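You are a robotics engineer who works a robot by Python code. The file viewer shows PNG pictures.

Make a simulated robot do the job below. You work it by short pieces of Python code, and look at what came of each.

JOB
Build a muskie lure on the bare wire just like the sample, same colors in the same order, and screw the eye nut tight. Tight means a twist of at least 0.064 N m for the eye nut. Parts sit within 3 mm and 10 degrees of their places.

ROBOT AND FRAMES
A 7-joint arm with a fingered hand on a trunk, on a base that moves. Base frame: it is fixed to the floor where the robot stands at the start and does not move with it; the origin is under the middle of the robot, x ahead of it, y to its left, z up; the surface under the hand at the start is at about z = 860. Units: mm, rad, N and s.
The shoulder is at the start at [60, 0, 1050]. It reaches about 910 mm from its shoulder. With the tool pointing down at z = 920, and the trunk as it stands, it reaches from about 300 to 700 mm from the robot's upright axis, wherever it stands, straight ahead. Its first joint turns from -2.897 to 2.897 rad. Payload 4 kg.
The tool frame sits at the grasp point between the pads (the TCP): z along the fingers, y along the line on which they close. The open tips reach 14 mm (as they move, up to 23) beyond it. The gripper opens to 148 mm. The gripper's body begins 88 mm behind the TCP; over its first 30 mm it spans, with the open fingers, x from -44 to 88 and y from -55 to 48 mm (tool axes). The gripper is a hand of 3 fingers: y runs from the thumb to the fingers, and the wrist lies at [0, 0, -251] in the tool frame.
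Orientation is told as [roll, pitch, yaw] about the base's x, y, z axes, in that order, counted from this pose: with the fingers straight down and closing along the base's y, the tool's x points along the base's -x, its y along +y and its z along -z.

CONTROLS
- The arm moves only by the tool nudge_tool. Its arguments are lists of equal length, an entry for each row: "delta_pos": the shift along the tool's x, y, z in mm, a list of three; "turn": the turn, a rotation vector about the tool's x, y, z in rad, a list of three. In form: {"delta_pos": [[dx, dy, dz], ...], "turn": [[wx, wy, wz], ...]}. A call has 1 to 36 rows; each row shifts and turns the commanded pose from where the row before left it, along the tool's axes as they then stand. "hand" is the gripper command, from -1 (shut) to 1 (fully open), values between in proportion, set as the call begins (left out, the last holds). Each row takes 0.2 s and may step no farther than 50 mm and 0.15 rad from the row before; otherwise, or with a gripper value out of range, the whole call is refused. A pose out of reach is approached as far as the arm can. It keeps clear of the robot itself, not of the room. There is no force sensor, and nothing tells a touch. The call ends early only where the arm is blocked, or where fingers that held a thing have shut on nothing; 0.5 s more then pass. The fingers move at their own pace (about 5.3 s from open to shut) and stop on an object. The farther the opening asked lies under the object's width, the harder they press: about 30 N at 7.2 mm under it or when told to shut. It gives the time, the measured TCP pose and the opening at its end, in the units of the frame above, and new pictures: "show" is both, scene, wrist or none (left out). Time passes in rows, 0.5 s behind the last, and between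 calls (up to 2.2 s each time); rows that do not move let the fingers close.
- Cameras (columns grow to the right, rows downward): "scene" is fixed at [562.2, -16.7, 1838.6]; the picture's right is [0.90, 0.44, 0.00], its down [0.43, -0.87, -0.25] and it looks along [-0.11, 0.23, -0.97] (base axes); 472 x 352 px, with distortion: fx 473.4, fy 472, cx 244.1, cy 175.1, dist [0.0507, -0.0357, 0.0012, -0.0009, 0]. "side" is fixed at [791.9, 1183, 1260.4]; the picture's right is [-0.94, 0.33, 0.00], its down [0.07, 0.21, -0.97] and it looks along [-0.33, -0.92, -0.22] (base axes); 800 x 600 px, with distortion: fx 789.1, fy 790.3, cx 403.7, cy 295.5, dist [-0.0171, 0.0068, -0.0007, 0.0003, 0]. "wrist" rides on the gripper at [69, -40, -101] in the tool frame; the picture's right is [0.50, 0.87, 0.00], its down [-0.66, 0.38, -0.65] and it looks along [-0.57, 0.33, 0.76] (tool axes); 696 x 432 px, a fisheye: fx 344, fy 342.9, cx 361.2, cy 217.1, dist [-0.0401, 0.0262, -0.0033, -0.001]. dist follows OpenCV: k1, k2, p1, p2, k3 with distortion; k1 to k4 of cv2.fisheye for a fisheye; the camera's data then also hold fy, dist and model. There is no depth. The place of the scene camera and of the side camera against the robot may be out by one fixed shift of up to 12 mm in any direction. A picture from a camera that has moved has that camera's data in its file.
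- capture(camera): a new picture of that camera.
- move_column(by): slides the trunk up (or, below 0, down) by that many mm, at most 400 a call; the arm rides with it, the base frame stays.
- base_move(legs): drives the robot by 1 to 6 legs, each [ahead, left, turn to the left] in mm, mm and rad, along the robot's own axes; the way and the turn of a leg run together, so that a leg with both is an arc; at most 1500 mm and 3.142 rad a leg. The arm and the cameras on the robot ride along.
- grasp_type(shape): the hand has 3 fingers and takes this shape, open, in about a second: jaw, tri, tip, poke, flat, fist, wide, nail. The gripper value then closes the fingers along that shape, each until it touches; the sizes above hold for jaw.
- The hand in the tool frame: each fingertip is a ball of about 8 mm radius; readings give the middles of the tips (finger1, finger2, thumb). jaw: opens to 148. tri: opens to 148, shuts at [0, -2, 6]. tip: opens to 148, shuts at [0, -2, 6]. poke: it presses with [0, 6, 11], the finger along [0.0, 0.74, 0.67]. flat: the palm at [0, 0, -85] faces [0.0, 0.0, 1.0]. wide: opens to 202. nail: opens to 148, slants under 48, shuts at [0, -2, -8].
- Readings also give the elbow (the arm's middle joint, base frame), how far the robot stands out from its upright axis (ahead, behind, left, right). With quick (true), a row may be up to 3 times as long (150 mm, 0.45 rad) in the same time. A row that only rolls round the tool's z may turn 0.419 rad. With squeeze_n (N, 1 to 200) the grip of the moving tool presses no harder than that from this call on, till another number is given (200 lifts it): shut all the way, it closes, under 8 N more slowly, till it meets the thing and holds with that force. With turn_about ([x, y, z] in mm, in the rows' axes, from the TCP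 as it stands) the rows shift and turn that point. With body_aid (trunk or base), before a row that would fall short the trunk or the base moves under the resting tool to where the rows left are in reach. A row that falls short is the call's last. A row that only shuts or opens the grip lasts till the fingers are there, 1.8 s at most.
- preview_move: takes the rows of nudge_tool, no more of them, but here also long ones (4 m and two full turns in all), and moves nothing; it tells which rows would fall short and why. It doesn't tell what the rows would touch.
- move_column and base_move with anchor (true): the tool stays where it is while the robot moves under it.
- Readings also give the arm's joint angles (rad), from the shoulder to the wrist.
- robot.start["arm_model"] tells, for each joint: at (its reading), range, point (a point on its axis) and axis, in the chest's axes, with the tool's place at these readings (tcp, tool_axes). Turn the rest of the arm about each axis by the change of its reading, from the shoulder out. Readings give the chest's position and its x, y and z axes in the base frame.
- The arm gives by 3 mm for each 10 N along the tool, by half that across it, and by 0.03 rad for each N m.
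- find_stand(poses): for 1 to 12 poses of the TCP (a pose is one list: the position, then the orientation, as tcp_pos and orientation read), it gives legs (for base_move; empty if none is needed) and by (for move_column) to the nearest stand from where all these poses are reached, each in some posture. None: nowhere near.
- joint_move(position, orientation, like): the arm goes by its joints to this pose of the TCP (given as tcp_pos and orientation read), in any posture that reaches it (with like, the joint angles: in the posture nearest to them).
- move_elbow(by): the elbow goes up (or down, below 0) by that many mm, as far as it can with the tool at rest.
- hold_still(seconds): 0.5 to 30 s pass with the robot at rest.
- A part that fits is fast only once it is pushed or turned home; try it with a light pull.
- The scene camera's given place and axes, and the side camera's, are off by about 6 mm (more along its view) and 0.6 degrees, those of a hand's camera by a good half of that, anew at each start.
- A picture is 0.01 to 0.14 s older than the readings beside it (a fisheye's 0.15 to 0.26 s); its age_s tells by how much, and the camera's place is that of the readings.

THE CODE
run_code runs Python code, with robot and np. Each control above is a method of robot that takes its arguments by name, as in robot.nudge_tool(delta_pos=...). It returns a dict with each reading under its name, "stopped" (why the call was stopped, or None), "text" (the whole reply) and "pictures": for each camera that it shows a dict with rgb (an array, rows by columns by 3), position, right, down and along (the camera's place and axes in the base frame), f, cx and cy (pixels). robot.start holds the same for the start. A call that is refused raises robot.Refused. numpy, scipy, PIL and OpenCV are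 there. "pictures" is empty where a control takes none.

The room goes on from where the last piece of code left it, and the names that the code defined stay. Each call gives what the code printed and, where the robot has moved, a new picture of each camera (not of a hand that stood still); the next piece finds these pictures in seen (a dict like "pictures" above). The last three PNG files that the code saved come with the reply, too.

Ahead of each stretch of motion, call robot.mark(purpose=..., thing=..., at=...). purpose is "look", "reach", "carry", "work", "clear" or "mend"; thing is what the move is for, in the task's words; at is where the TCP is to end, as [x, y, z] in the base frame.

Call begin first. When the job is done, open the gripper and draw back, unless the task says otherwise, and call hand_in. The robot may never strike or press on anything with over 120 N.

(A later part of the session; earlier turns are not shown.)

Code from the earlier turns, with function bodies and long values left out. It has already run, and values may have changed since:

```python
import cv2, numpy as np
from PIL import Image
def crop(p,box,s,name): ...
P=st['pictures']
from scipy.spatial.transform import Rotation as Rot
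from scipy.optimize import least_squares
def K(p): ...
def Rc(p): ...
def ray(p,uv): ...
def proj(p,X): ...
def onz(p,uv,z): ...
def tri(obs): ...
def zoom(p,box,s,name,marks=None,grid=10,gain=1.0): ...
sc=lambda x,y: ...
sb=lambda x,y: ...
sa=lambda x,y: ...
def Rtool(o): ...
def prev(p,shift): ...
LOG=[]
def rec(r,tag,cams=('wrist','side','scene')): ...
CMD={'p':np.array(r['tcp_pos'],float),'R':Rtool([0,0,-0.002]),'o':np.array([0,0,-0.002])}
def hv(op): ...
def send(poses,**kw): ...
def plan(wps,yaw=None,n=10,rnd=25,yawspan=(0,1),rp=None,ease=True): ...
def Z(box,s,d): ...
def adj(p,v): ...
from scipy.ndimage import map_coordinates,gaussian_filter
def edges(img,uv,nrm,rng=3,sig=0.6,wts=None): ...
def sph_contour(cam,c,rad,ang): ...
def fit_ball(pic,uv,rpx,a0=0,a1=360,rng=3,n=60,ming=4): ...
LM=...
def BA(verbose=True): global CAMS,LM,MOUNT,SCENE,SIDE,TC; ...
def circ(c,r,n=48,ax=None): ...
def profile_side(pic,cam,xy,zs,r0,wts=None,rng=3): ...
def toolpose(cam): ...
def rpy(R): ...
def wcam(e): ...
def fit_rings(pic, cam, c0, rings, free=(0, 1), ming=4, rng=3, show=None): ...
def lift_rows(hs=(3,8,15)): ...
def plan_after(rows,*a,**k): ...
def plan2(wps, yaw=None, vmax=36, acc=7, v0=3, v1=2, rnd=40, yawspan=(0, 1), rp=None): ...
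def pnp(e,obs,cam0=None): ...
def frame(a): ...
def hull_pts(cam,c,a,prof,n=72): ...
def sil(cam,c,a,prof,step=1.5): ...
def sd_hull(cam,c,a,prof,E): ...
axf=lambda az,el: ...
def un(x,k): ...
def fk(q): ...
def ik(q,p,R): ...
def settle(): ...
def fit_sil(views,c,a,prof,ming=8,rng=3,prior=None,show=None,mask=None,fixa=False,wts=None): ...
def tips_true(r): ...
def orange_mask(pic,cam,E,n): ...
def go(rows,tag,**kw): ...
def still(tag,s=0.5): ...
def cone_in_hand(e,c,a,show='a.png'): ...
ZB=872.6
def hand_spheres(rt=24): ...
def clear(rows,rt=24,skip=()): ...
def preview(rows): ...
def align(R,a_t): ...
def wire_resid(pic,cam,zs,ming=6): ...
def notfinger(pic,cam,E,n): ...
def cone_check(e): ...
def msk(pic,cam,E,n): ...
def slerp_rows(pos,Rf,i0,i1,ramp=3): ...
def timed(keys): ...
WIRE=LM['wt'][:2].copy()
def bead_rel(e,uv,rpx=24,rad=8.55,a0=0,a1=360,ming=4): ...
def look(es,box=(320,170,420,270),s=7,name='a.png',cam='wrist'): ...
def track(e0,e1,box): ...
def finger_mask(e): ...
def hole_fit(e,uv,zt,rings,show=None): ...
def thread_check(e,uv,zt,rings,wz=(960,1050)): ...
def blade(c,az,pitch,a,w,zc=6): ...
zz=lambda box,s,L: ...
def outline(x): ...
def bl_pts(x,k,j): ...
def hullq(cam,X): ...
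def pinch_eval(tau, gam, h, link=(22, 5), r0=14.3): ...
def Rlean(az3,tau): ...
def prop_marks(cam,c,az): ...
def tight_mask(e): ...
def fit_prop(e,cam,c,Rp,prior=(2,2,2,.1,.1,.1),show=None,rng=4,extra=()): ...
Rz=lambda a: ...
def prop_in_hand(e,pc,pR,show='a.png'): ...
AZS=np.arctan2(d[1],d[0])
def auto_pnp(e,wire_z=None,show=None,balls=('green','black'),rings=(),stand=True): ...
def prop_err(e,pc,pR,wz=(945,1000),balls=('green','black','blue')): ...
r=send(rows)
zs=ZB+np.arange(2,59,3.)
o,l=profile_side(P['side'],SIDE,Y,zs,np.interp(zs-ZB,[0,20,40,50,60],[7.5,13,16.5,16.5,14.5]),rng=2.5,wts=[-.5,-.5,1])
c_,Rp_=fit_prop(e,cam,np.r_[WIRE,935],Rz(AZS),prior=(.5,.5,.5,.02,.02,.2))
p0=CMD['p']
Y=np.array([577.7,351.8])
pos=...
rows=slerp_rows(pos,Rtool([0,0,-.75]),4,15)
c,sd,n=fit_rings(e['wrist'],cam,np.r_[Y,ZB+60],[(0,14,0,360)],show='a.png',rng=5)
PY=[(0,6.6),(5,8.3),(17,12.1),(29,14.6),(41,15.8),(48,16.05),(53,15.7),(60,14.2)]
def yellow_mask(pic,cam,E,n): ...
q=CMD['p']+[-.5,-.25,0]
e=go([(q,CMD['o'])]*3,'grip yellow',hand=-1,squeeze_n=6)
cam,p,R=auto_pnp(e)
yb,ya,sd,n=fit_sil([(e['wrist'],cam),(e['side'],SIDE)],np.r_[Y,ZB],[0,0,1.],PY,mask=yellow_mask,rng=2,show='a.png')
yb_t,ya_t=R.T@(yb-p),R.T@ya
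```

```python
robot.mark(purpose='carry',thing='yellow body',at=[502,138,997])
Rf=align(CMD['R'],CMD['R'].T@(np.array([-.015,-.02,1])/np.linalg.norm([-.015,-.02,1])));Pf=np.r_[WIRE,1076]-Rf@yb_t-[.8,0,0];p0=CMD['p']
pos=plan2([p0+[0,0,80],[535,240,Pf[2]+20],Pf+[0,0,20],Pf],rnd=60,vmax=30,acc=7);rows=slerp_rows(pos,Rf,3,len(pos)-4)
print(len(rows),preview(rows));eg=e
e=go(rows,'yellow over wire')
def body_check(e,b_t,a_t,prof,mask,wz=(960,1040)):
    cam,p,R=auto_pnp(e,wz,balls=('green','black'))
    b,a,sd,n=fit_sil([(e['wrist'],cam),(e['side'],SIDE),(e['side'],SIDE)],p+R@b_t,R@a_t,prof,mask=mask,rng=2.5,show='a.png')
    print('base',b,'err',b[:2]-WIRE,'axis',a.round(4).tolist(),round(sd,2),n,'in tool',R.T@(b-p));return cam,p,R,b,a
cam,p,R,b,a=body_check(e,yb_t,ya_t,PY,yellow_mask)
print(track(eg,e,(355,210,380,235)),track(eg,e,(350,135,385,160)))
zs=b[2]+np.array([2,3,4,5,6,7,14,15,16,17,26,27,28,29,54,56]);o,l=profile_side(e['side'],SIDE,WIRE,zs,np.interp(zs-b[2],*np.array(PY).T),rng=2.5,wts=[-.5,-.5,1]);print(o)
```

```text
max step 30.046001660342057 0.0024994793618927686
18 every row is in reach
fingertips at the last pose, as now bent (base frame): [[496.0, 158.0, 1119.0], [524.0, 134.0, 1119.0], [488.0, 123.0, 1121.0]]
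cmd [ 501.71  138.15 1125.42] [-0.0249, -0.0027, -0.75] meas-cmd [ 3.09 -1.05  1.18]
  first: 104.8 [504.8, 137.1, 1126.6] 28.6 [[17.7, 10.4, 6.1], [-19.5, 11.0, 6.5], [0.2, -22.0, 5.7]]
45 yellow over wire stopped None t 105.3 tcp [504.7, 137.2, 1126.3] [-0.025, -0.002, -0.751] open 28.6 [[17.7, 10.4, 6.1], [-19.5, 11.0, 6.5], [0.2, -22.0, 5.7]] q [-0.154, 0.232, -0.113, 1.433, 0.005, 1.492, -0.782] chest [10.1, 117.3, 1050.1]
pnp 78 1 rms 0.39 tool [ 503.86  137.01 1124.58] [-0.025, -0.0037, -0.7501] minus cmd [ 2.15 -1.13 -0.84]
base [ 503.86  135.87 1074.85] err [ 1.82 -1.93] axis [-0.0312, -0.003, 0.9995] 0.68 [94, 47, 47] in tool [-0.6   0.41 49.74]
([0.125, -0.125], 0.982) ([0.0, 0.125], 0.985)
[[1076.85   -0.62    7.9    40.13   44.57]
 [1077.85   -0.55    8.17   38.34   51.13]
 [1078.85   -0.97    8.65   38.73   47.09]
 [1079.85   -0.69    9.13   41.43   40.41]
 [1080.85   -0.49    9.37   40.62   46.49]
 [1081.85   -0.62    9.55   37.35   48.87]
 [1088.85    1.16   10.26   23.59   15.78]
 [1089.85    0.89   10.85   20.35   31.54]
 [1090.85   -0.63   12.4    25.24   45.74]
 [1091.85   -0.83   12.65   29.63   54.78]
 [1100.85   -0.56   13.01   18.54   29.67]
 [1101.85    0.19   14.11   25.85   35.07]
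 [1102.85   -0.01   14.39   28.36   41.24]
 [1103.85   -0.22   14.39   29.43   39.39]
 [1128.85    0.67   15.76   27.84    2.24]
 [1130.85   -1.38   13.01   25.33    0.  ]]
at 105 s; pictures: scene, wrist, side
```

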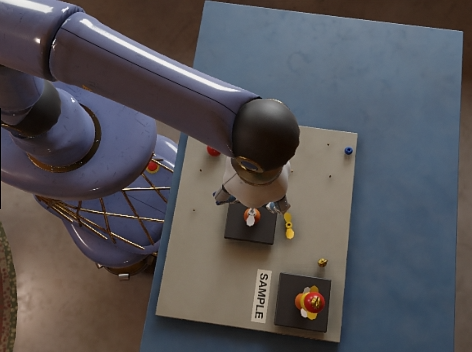

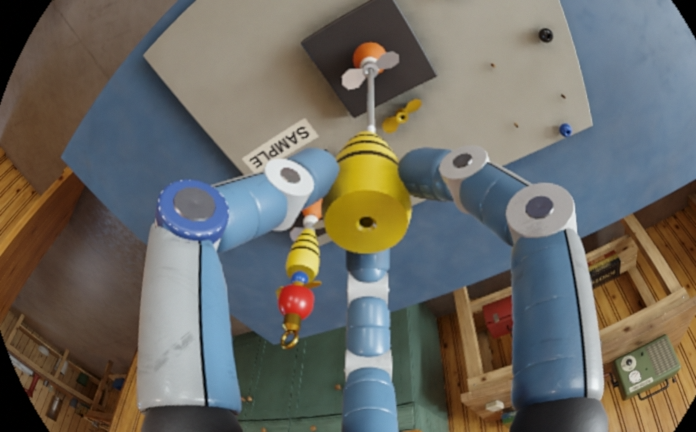

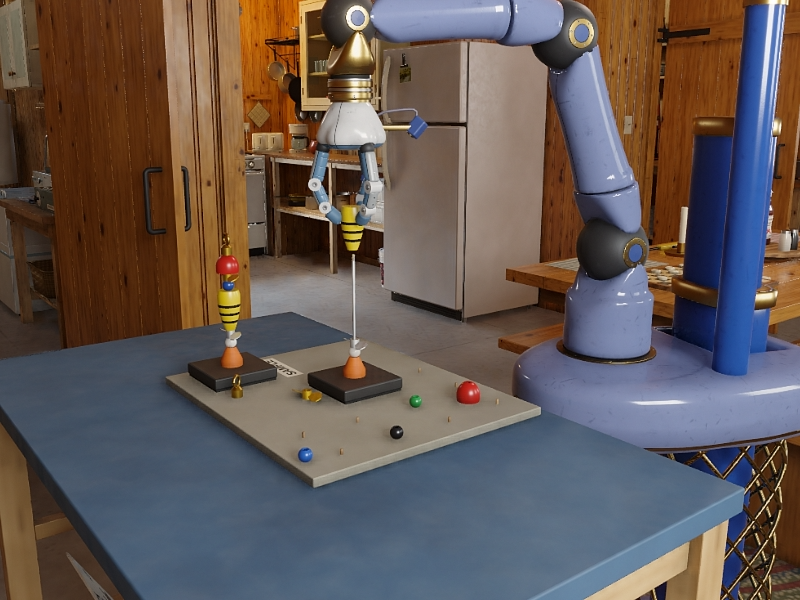

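```python
def ring_pts(b,a,h,rr,ang,cam):
    d=cam['position']-b;x=d-a*(d@a);x/=np.linalg.norm(x);y=np.cross(a,x);return b+h*a+rr*(np.cos(ang)[:,None]*x+np.sin(ang)[:,None]*y)
def ridge(img,uv,nrm,rng):
    im=gaussian_filter(img[...,:2].astype(float).sum(-1),.7);t=np.arange(-rng,rng+.01,.05);Q=uv[:,None,:]+t[None,:,None]*nrm[:,None,:]
    pr=map_coordinates(im,[Q[...,1],Q[...,0]],order=3);i=pr.argmin(1);return uv+t[i][:,None]*nrm,(np.ptp(pr,axis=1))*((i>0)&(i<len(t)-1))
def fit_yellow(views,b,a,hs,free_h=False,prior=(3,3,3,.1,.1),show=None):
    x=np.zeros(8);a=np.array(a,float)
    def g_(x):aa=a+[x[3],x[4],0];return b+x[:3],aa/np.linalg.norm(aa),np.array(hs)+x[5:]
    def rings(x,cam):
        bb,aa,hh=g_(x);w=cam['model']=='fisheye';o=[(ring_pts(bb,aa,h,np.interp(h,*np.array(PY).T)+.2,np.radians(np.linspace(-s,s,21)),cam),1) for h,s in zip(hh,(50,50,45))]
        if w:o.append((ring_pts(bb,aa,60,14.2,np.radians(np.arange(0,360,6.)),cam),0))
        else:
            for sg in (-90,90):o.append((np.vstack([ring_pts(bb,aa,h,np.interp(h,*np.array(PY).T),np.radians([sg]),cam) for h in (2,3,4,5,6,7,8,15,16,17,18,19,27,28,29,30,31)]),2))
        return o
    for it in range(5):
        D=[]
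        for pic,cam in views:
            Ds=[]
            for X,kind in rings(x,cam):
                uv=proj(cam,X);t=np.gradient(uv,axis=0);n=np.c_[t[:,1],-t[:,0]];n/=np.linalg.norm(n,axis=1)[:,None]
                E,g=(ridge if kind==1 else edges)(pic['rgb'],uv,n,3 if it<2 else 2 if kind==1 else 1.3);k=g>(20 if kind==1 else 5);Ds.append((k,E,n))
            D.append(Ds)
        f=lambda x:np.concatenate([np.sum((proj(cam,X)-E)*n,1)[k]/.3 for (pic,cam),Ds in zip(views,D) for (X,_),(k,E,n) in zip(rings(x,cam),Ds)]+[x[:5]/np.array(prior),x[5:]/(3 if free_h else 1e-4)])
        s=least_squares(f,x,loss='soft_l1',x_scale=[1,1,1,.02,.02,1,1,1]);x=s.x
    if show:
        ims=[]
        for pic,cam in views:
            m=np.vstack([proj(cam,X) for X,_ in rings(x,cam)]);u=m.mean(0).astype(int);h=80 if cam['model']=='fisheye' else 40
            ims.append(zoom(pic,(u[0]-h,u[1]-h,u[0]+h,u[1]+h),400/h,None,marks=m,grid=20))
        Image.fromarray(np.hstack(ims)).save(show)
    return *g_(x),np.std(s.fun)*.3
c43,_,_=auto_pnp(LOG[43])
b0,a0_,HS,sd=fit_yellow([(LOG[43]['wrist'],c43),(P['side'],SIDE)],np.r_[577.9,351.3,ZB],[0,0,1],[12.5,23.5,35],free_h=True,prior=(1,1,.05,.02,.02),show='b.png');print(b0,a0_.round(4).tolist(),HS,sd)
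b,a,_,sd=fit_yellow([(e['wrist'],cam),(e['side'],SIDE)],np.array([502.6,136,1074]),[-.015,0,1],HS,show='a.png');print(b,b[:2]-WIRE,a.round(4).tolist(),sd,R.T@(b-p))
print(wire_resid(e['wrist'],cam,np.arange(970,1050,8))[0][:,1])
```

```text
pnp 69 0 rms 0.21 tool [579.68 351.51 923.36] [0.0007, 0.0002, -0.7511] minus cmd [ 1.98 -0.29 -0.64]
[578.15 351.5  872.99] [-0.0025, 0.0, 1.0] [13.14 25.27 37.23] 0.36323951051474795
[ 502.52  135.01 1074.9 ] [ 0.47 -2.79] [-0.0008, 0.0178, 0.9998] 0.347656023485196 [-0.2  -1.14 49.72]
[-0.15 -0.11 -0.18 -0.17 -0.1   0.    0.09  0.12  0.18 -0.54]
at 105 s; pictures: b.png, a.png
```

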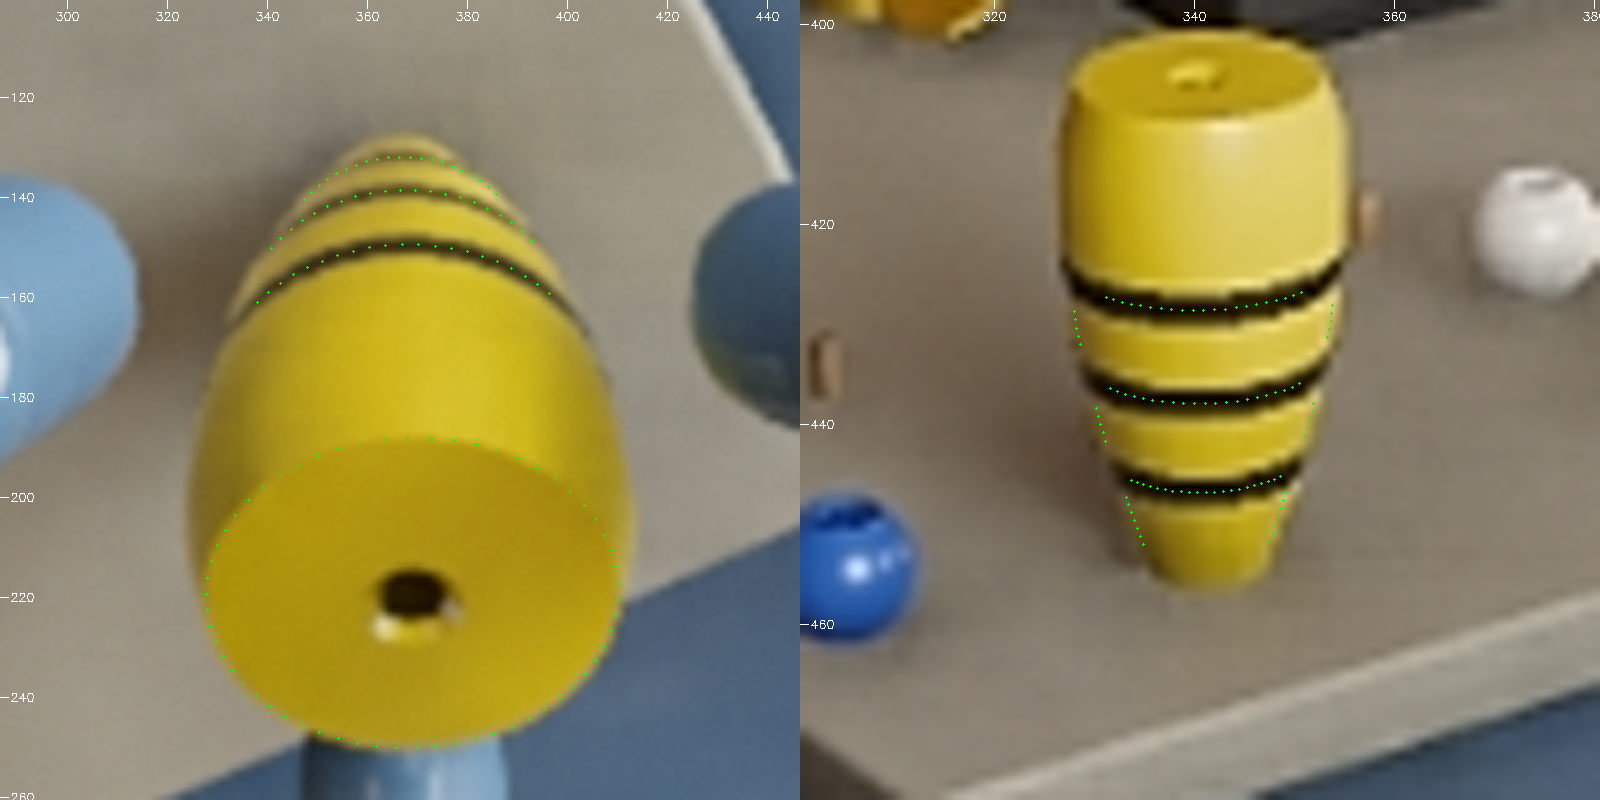

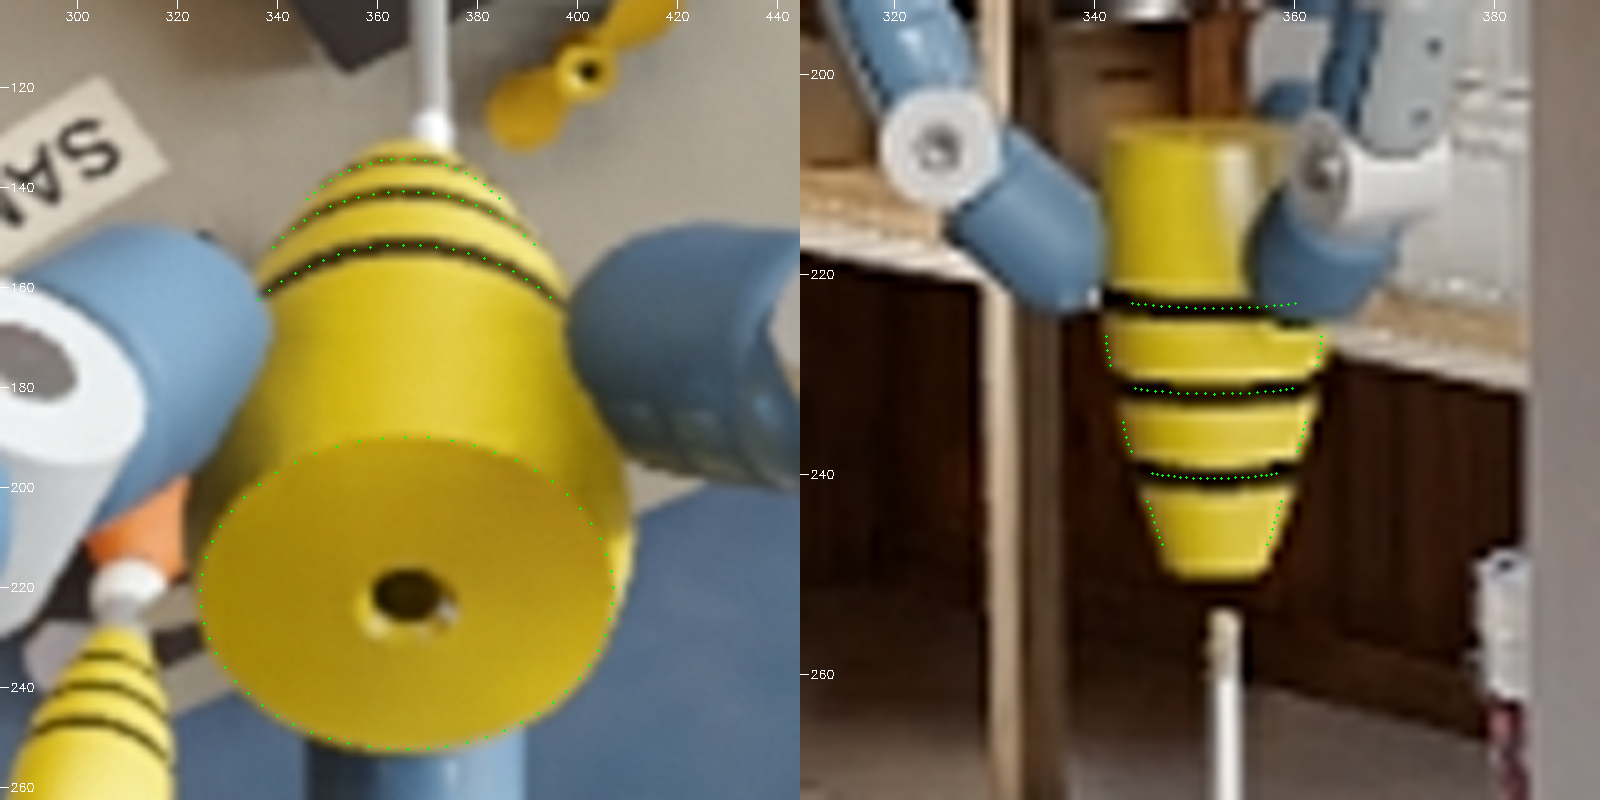

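```python
import inspect
print(PY)
cam,p,R=auto_pnp(e,(960,1040))
b,a,hs,sd=fit_yellow([(e['wrist'],cam),(e['side'],SIDE)],b,a,HS,show='a.png')
print(b,a.round(4).tolist(),sd,b[:2]-WIRE, R.T@(b-p), (R.T@a).round(4).tolist())
Image.fromarray(e['wrist']['rgb']).resize((1392,864)).save('b.png')
```

```text
[(0, 6.6), (5, 8.3), (17, 12.1), (29, 14.6), (41, 15.8), (48, 16.05), (53, 15.7), (60, 14.2)]
pnp 78 1 rms 0.39 tool [ 503.86  137.01 1124.58] [-0.025, -0.0037, -0.7501] minus cmd [ 2.15 -1.13 -0.84]
[ 502.52  135.01 1074.9 ] [-0.0008, 0.0179, 0.9998] 0.3468650903656016 [ 0.47 -2.8 ] [-0.2  -1.14 49.72] [0.0091, -0.0125, -0.9999]
at 105 s; pictures: a.png, b.png
```

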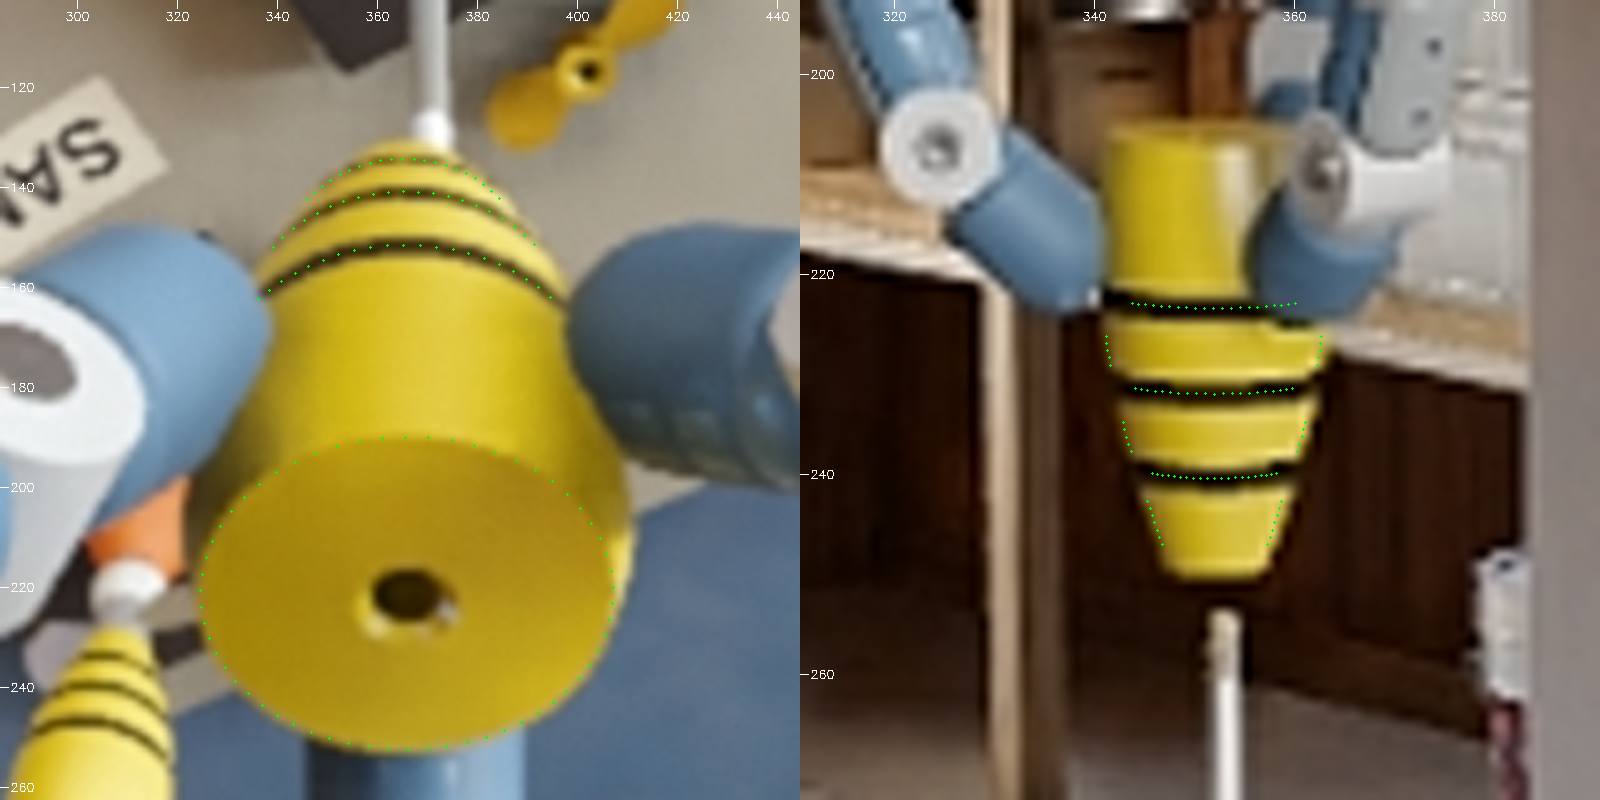

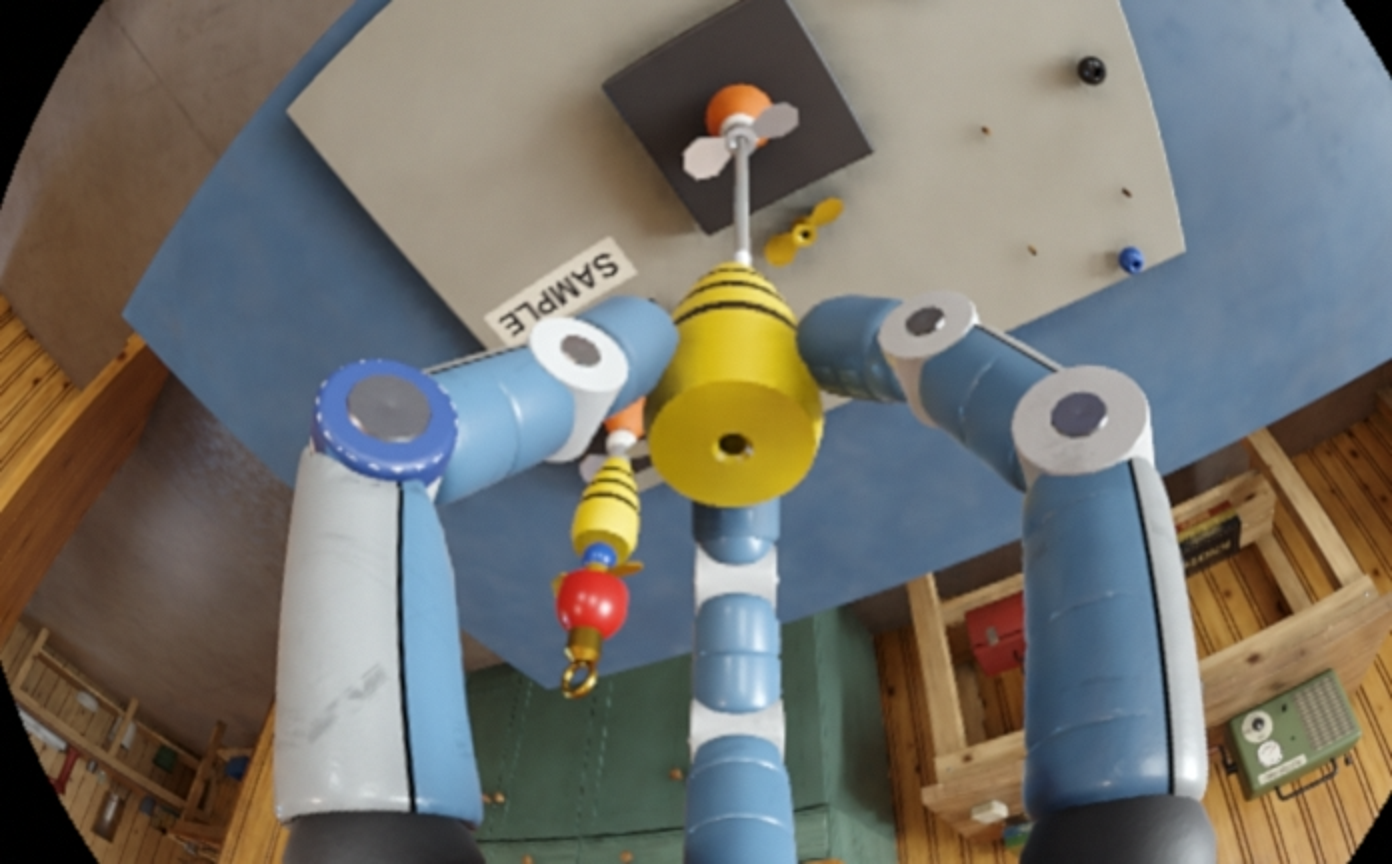

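```python
a_t=R.T@a; b_t=R.T@(b-p)
Rf=align(CMD['R'],a_t)
pf=CMD['p']+CMD['R']@b_t-Rf@b_t+np.array([-0.3,2.3,-5.6])
print(pf-CMD['p'],rpy(Rf))
rows=slerp_rows(timed([(4,pf)]),Rf,0,3,ramp=2)
e=go(rows,'yellow just above tip')
cam,p,R=auto_pnp(e,(960,1040))
b,a,hs,sd=fit_yellow([(e['wrist'],cam),(e['side'],SIDE)],p+R@b_t,R@a_t,HS,show='a.png')
print(b,a.round(4).tolist(),sd,b[:2]-WIRE, R.T@(b-p), (R.T@a).round(4).tolist())
```

```text
[-0.29  1.45 -5.57] [-0.01  0.01 -0.75]
cmd [ 501.41  139.6  1119.84] [-0.0125, 0.0091, -0.7499] meas-cmd [1.69 0.7  0.36]
  first: 106.2 [503.1, 140.3, 1120.2] 28.6 [[17.7, 10.4, 6.1], [-19.5, 11.0, 6.5], [0.2, -22.0, 5.7]]
46 yellow just above tip stopped None t 106.7 tcp [502.8, 139.9, 1120.4] [-0.012, 0.005, -0.75] open 28.6 [[17.7, 10.4, 6.1], [-19.5, 11.0, 6.5], [0.2, -22.0, 5.7]] q [-0.148, 0.227, -0.112, 1.457, 0.021, 1.471, -0.785] chest [10.1, 117.3, 1050.1]
pnp 79 1 rms 0.48 tool [ 502.58  139.29 1119.42] [-0.0118, 0.0059, -0.7496] minus cmd [ 1.17 -0.31 -0.42]
[ 501.31  138.2  1069.86] [-0.0038, 0.0004, 1.0] 0.35019573580392155 [-0.74  0.39] [-0.11 -1.09 49.57] [0.009, -0.014, -0.9999]
at 107 s; pictures: scene, wrist, side, a.png
```

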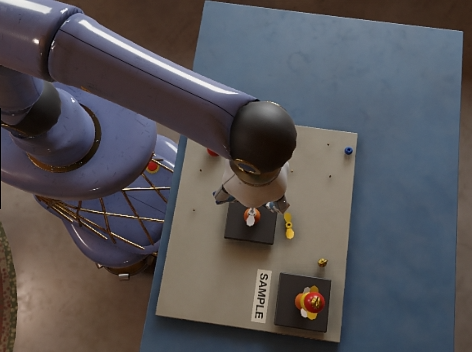

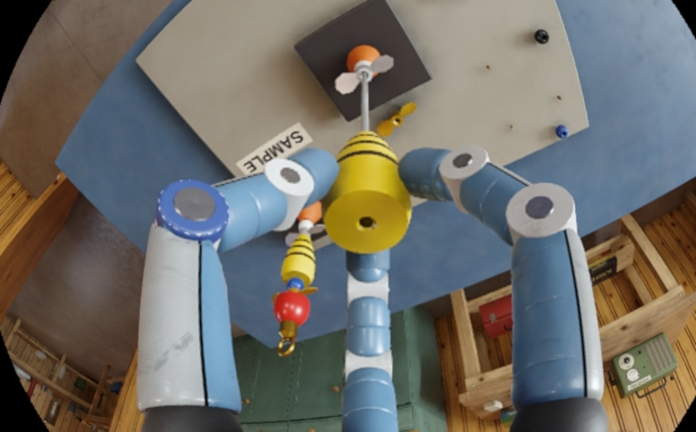

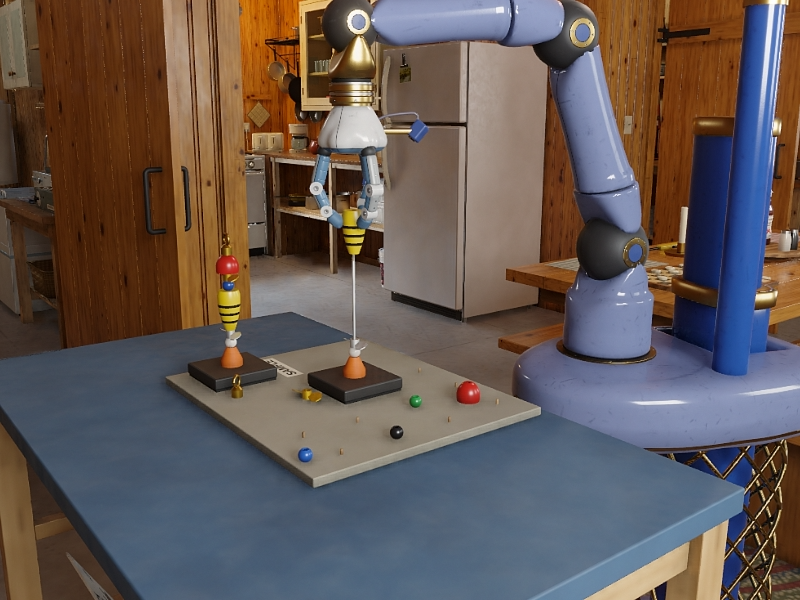

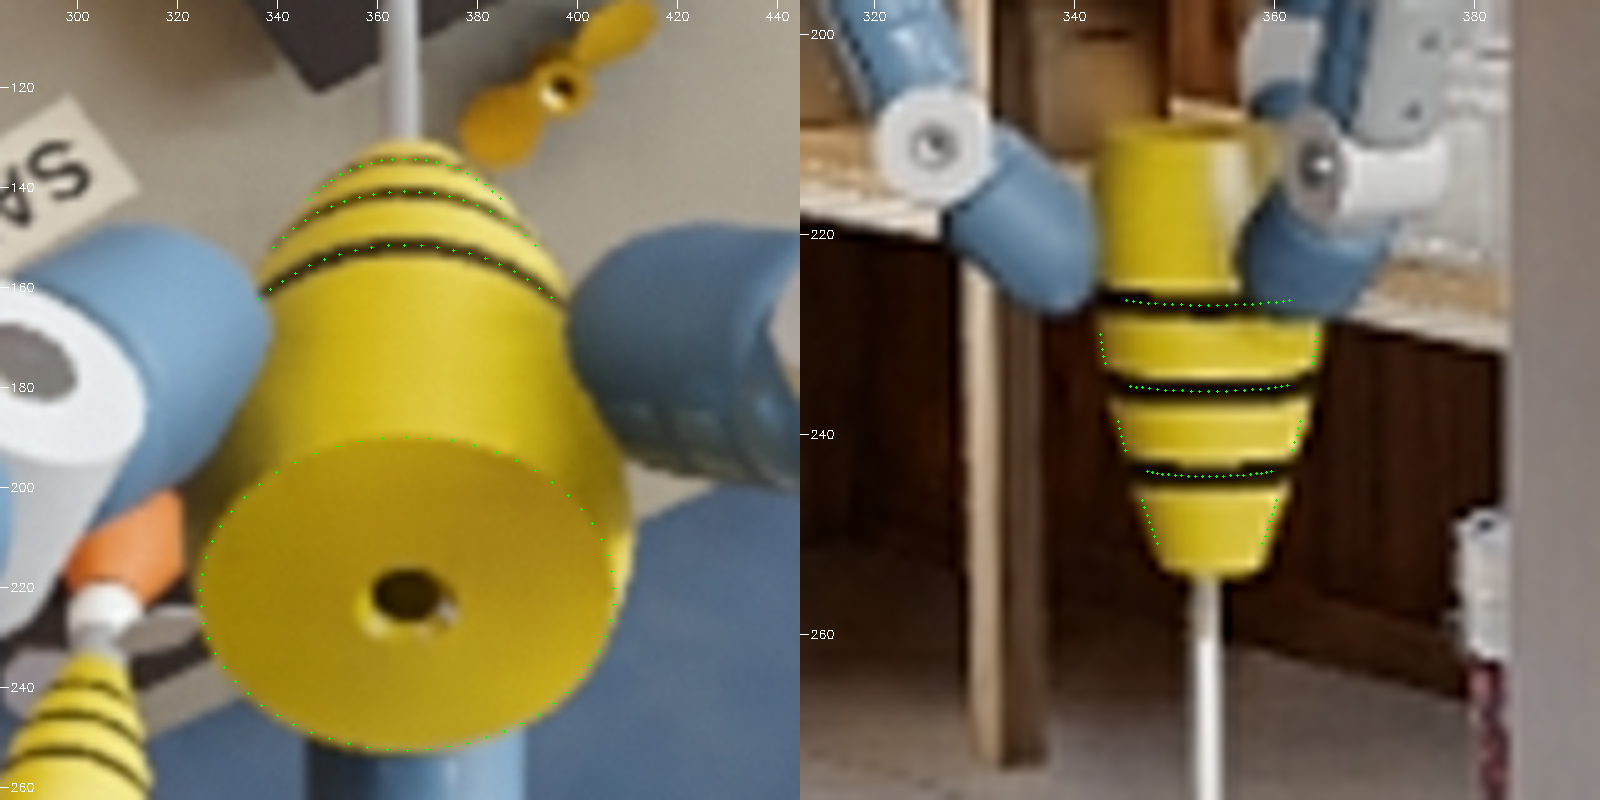

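```python
a_t=R.T@a; b_t=R.T@(b-p); e0=e
p0=CMD['p'].copy()
rows=[(p0+[0.4*min(1,d/2),-0.1*min(1,d/2),-d],CMD['o']) for d in (1,2.5,4.5,7,10,13,16)]
e=go(rows,'yellow threaded 14')
cam,p,R=auto_pnp(e,(960,1020))
b,a,hs,sd=fit_yellow([(e['wrist'],cam),(e['side'],SIDE)],p+R@b_t,R@a_t,HS,show='a.png')
print(b,a.round(4).tolist(),sd,b[:2]-WIRE, R.T@(b-p), (R.T@a).round(4).tolist(),track(e0,e,(350,205,385,240)))
```

```text
cmd [ 501.81  139.5  1103.84] [-0.0125, 0.0091, -0.7499] meas-cmd [-0.11  0.1  -1.24]
  first: 108.5 [501.7, 139.6, 1102.6] 28.6 [[17.7, 10.4, 6.1], [-19.5, 11.0, 6.5], [0.2, -22.0, 5.7]]
47 yellow threaded 14 stopped None t 109.0 tcp [501.6, 139.6, 1102.7] [-0.012, 0.005, -0.75] open 28.6 [[17.7, 10.4, 6.1], [-19.5, 11.0, 6.5], [0.2, -22.0, 5.7]] q [-0.148, 0.227, -0.11, 1.51, 0.019, 1.419, -0.785] chest [10.1, 117.3, 1050.1]
pnp 76 1 rms 0.45 tool [ 502.38  139.53 1102.57] [-0.0124, 0.0051, -0.7505] minus cmd [ 0.57  0.04 -1.28]
[ 501.72  137.96 1052.7 ] [-0.0136, 0.0093, 0.9999] 0.3472227225328131 [-0.33  0.16] [-0.84 -0.98 49.88] [0.0214, -0.0149, -0.9997] ([0.125, -0.25], 0.994)
at 109 s; pictures: scene, wrist, side, a.png
```

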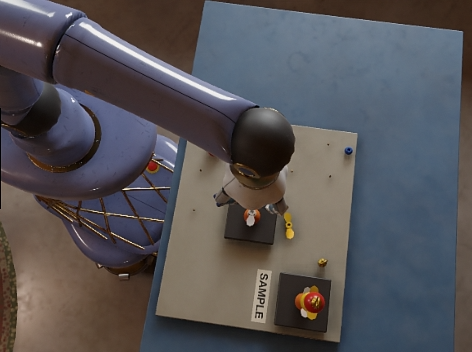

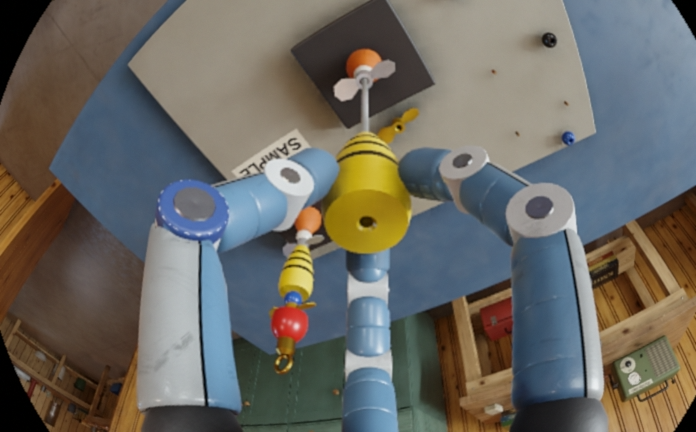

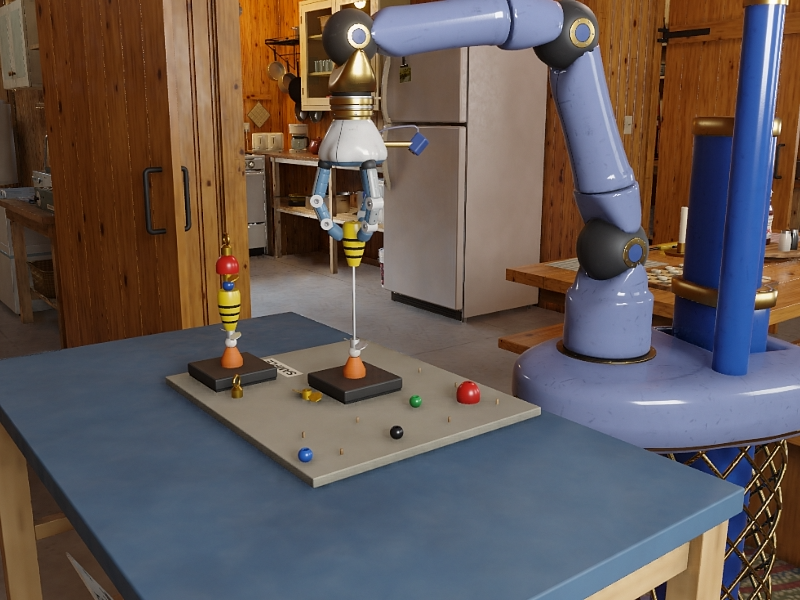

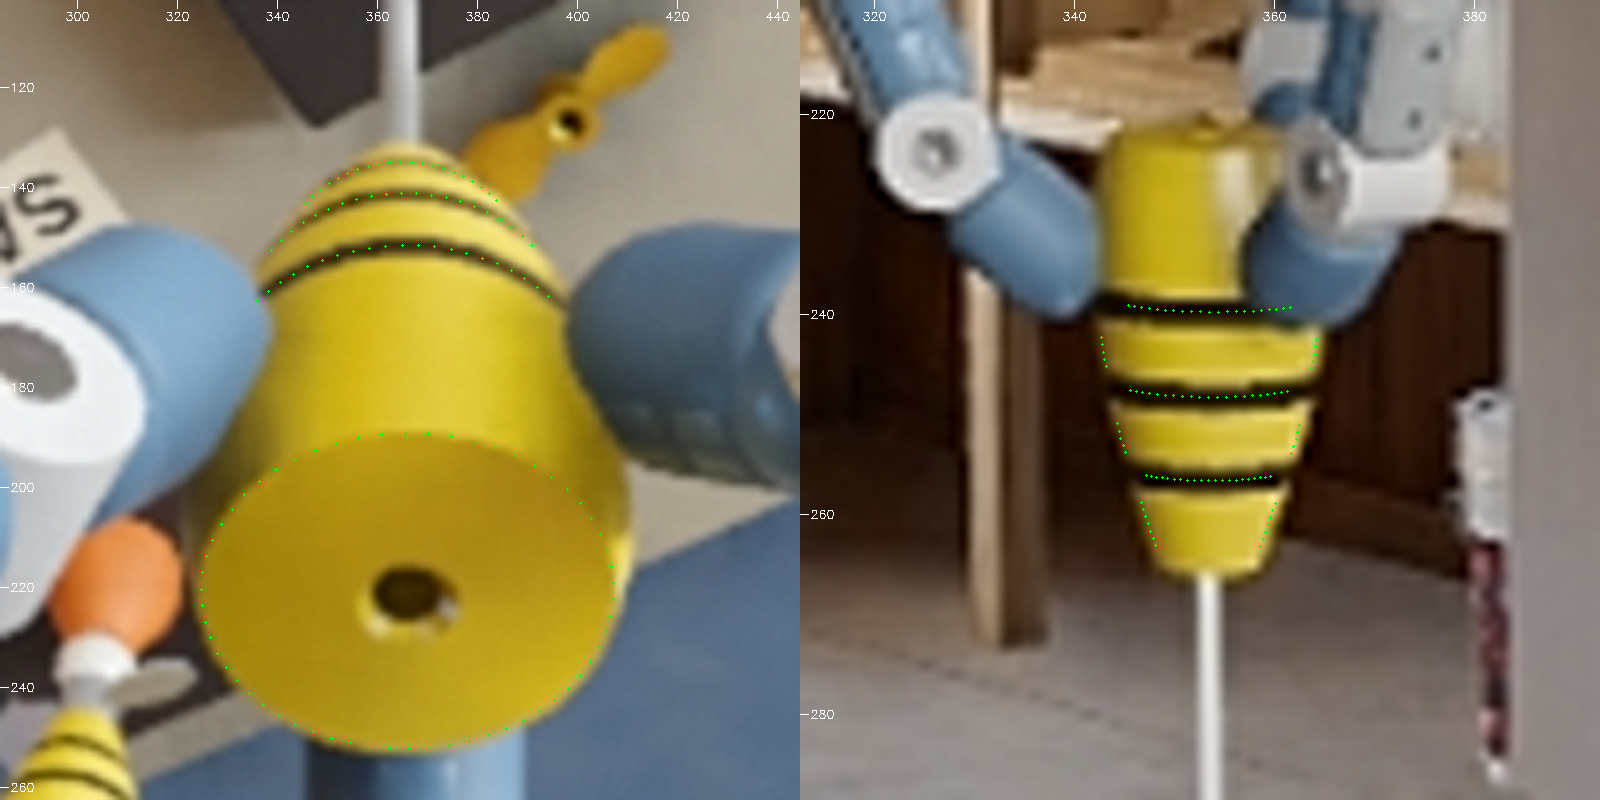

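```python
e0=e
pf=CMD['p']+[0.1,-0.1,-104.3]
robot.mark(purpose='carry',thing='yellow body',at=pf.round(1).tolist())
rows=plan2([pf],vmax=12,acc=3,v0=3,v1=1.5)
print(len(rows),[round(r_[0][2],1) for r_ in rows])
e=go(rows,'yellow seated')
cam,p,R=auto_pnp(e,(1030,1055))
b,a,hs,sd=fit_yellow([(e['wrist'],cam),(e['side'],SIDE)],p+R@b_t,R@a_t,HS,show='a.png')
print(b,a.round(4).tolist(),sd,b[:2]-WIRE, R.T@(b-p), (R.T@a).round(4).tolist())
```

```text
14 [np.float64(1101.1), np.float64(1097.3), np.float64(1091.2), np.float64(1081.9), np.float64(1070.9), np.float64(1059.9), np.float64(1048.9), np.float64(1038.0), np.float64(1027.0), np.float64(1016.0), np.float64(1008.0), np.float64(1003.4), np.float64(1000.9), np.float64(999.5)]
cmd [501.91 139.4  999.54] [-0.0125, 0.0091, -0.7499] meas-cmd [ 0.09  0.8  -0.84]
  first: 112.0 [502.0, 140.2, 998.7] 29.3 [[17.7, 10.4, 6.1], [-19.0, 10.4, 6.2], [0.2, -22.0, 5.7]]
48 yellow seated stopped None t 112.5 tcp [502.0, 140.2, 998.7] [-0.012, 0.003, -0.75] open 29.3 [[17.7, 10.4, 6.1], [-19.0, 10.4, 6.2], [0.2, -22.0, 5.7]] q [-0.143, 0.29, -0.101, 1.749, 0.026, 1.115, -0.787] chest [10.2, 117.1, 1050.1]
pnp 35 1 rms 0.36 tool [502.31 139.4  998.53] [-0.0112, 0.0046, -0.7504] minus cmd [ 0.39  0.01 -1.01]
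[501.23 137.61 949.13] [-0.0007, 0.0031, 1.0] 0.29204089131499406 [-0.82 -0.19] [-0.66 -1.49 49.42] [0.0072, -0.0095, -0.9999]
at 113 s; pictures: scene, wrist, side, a.png
```

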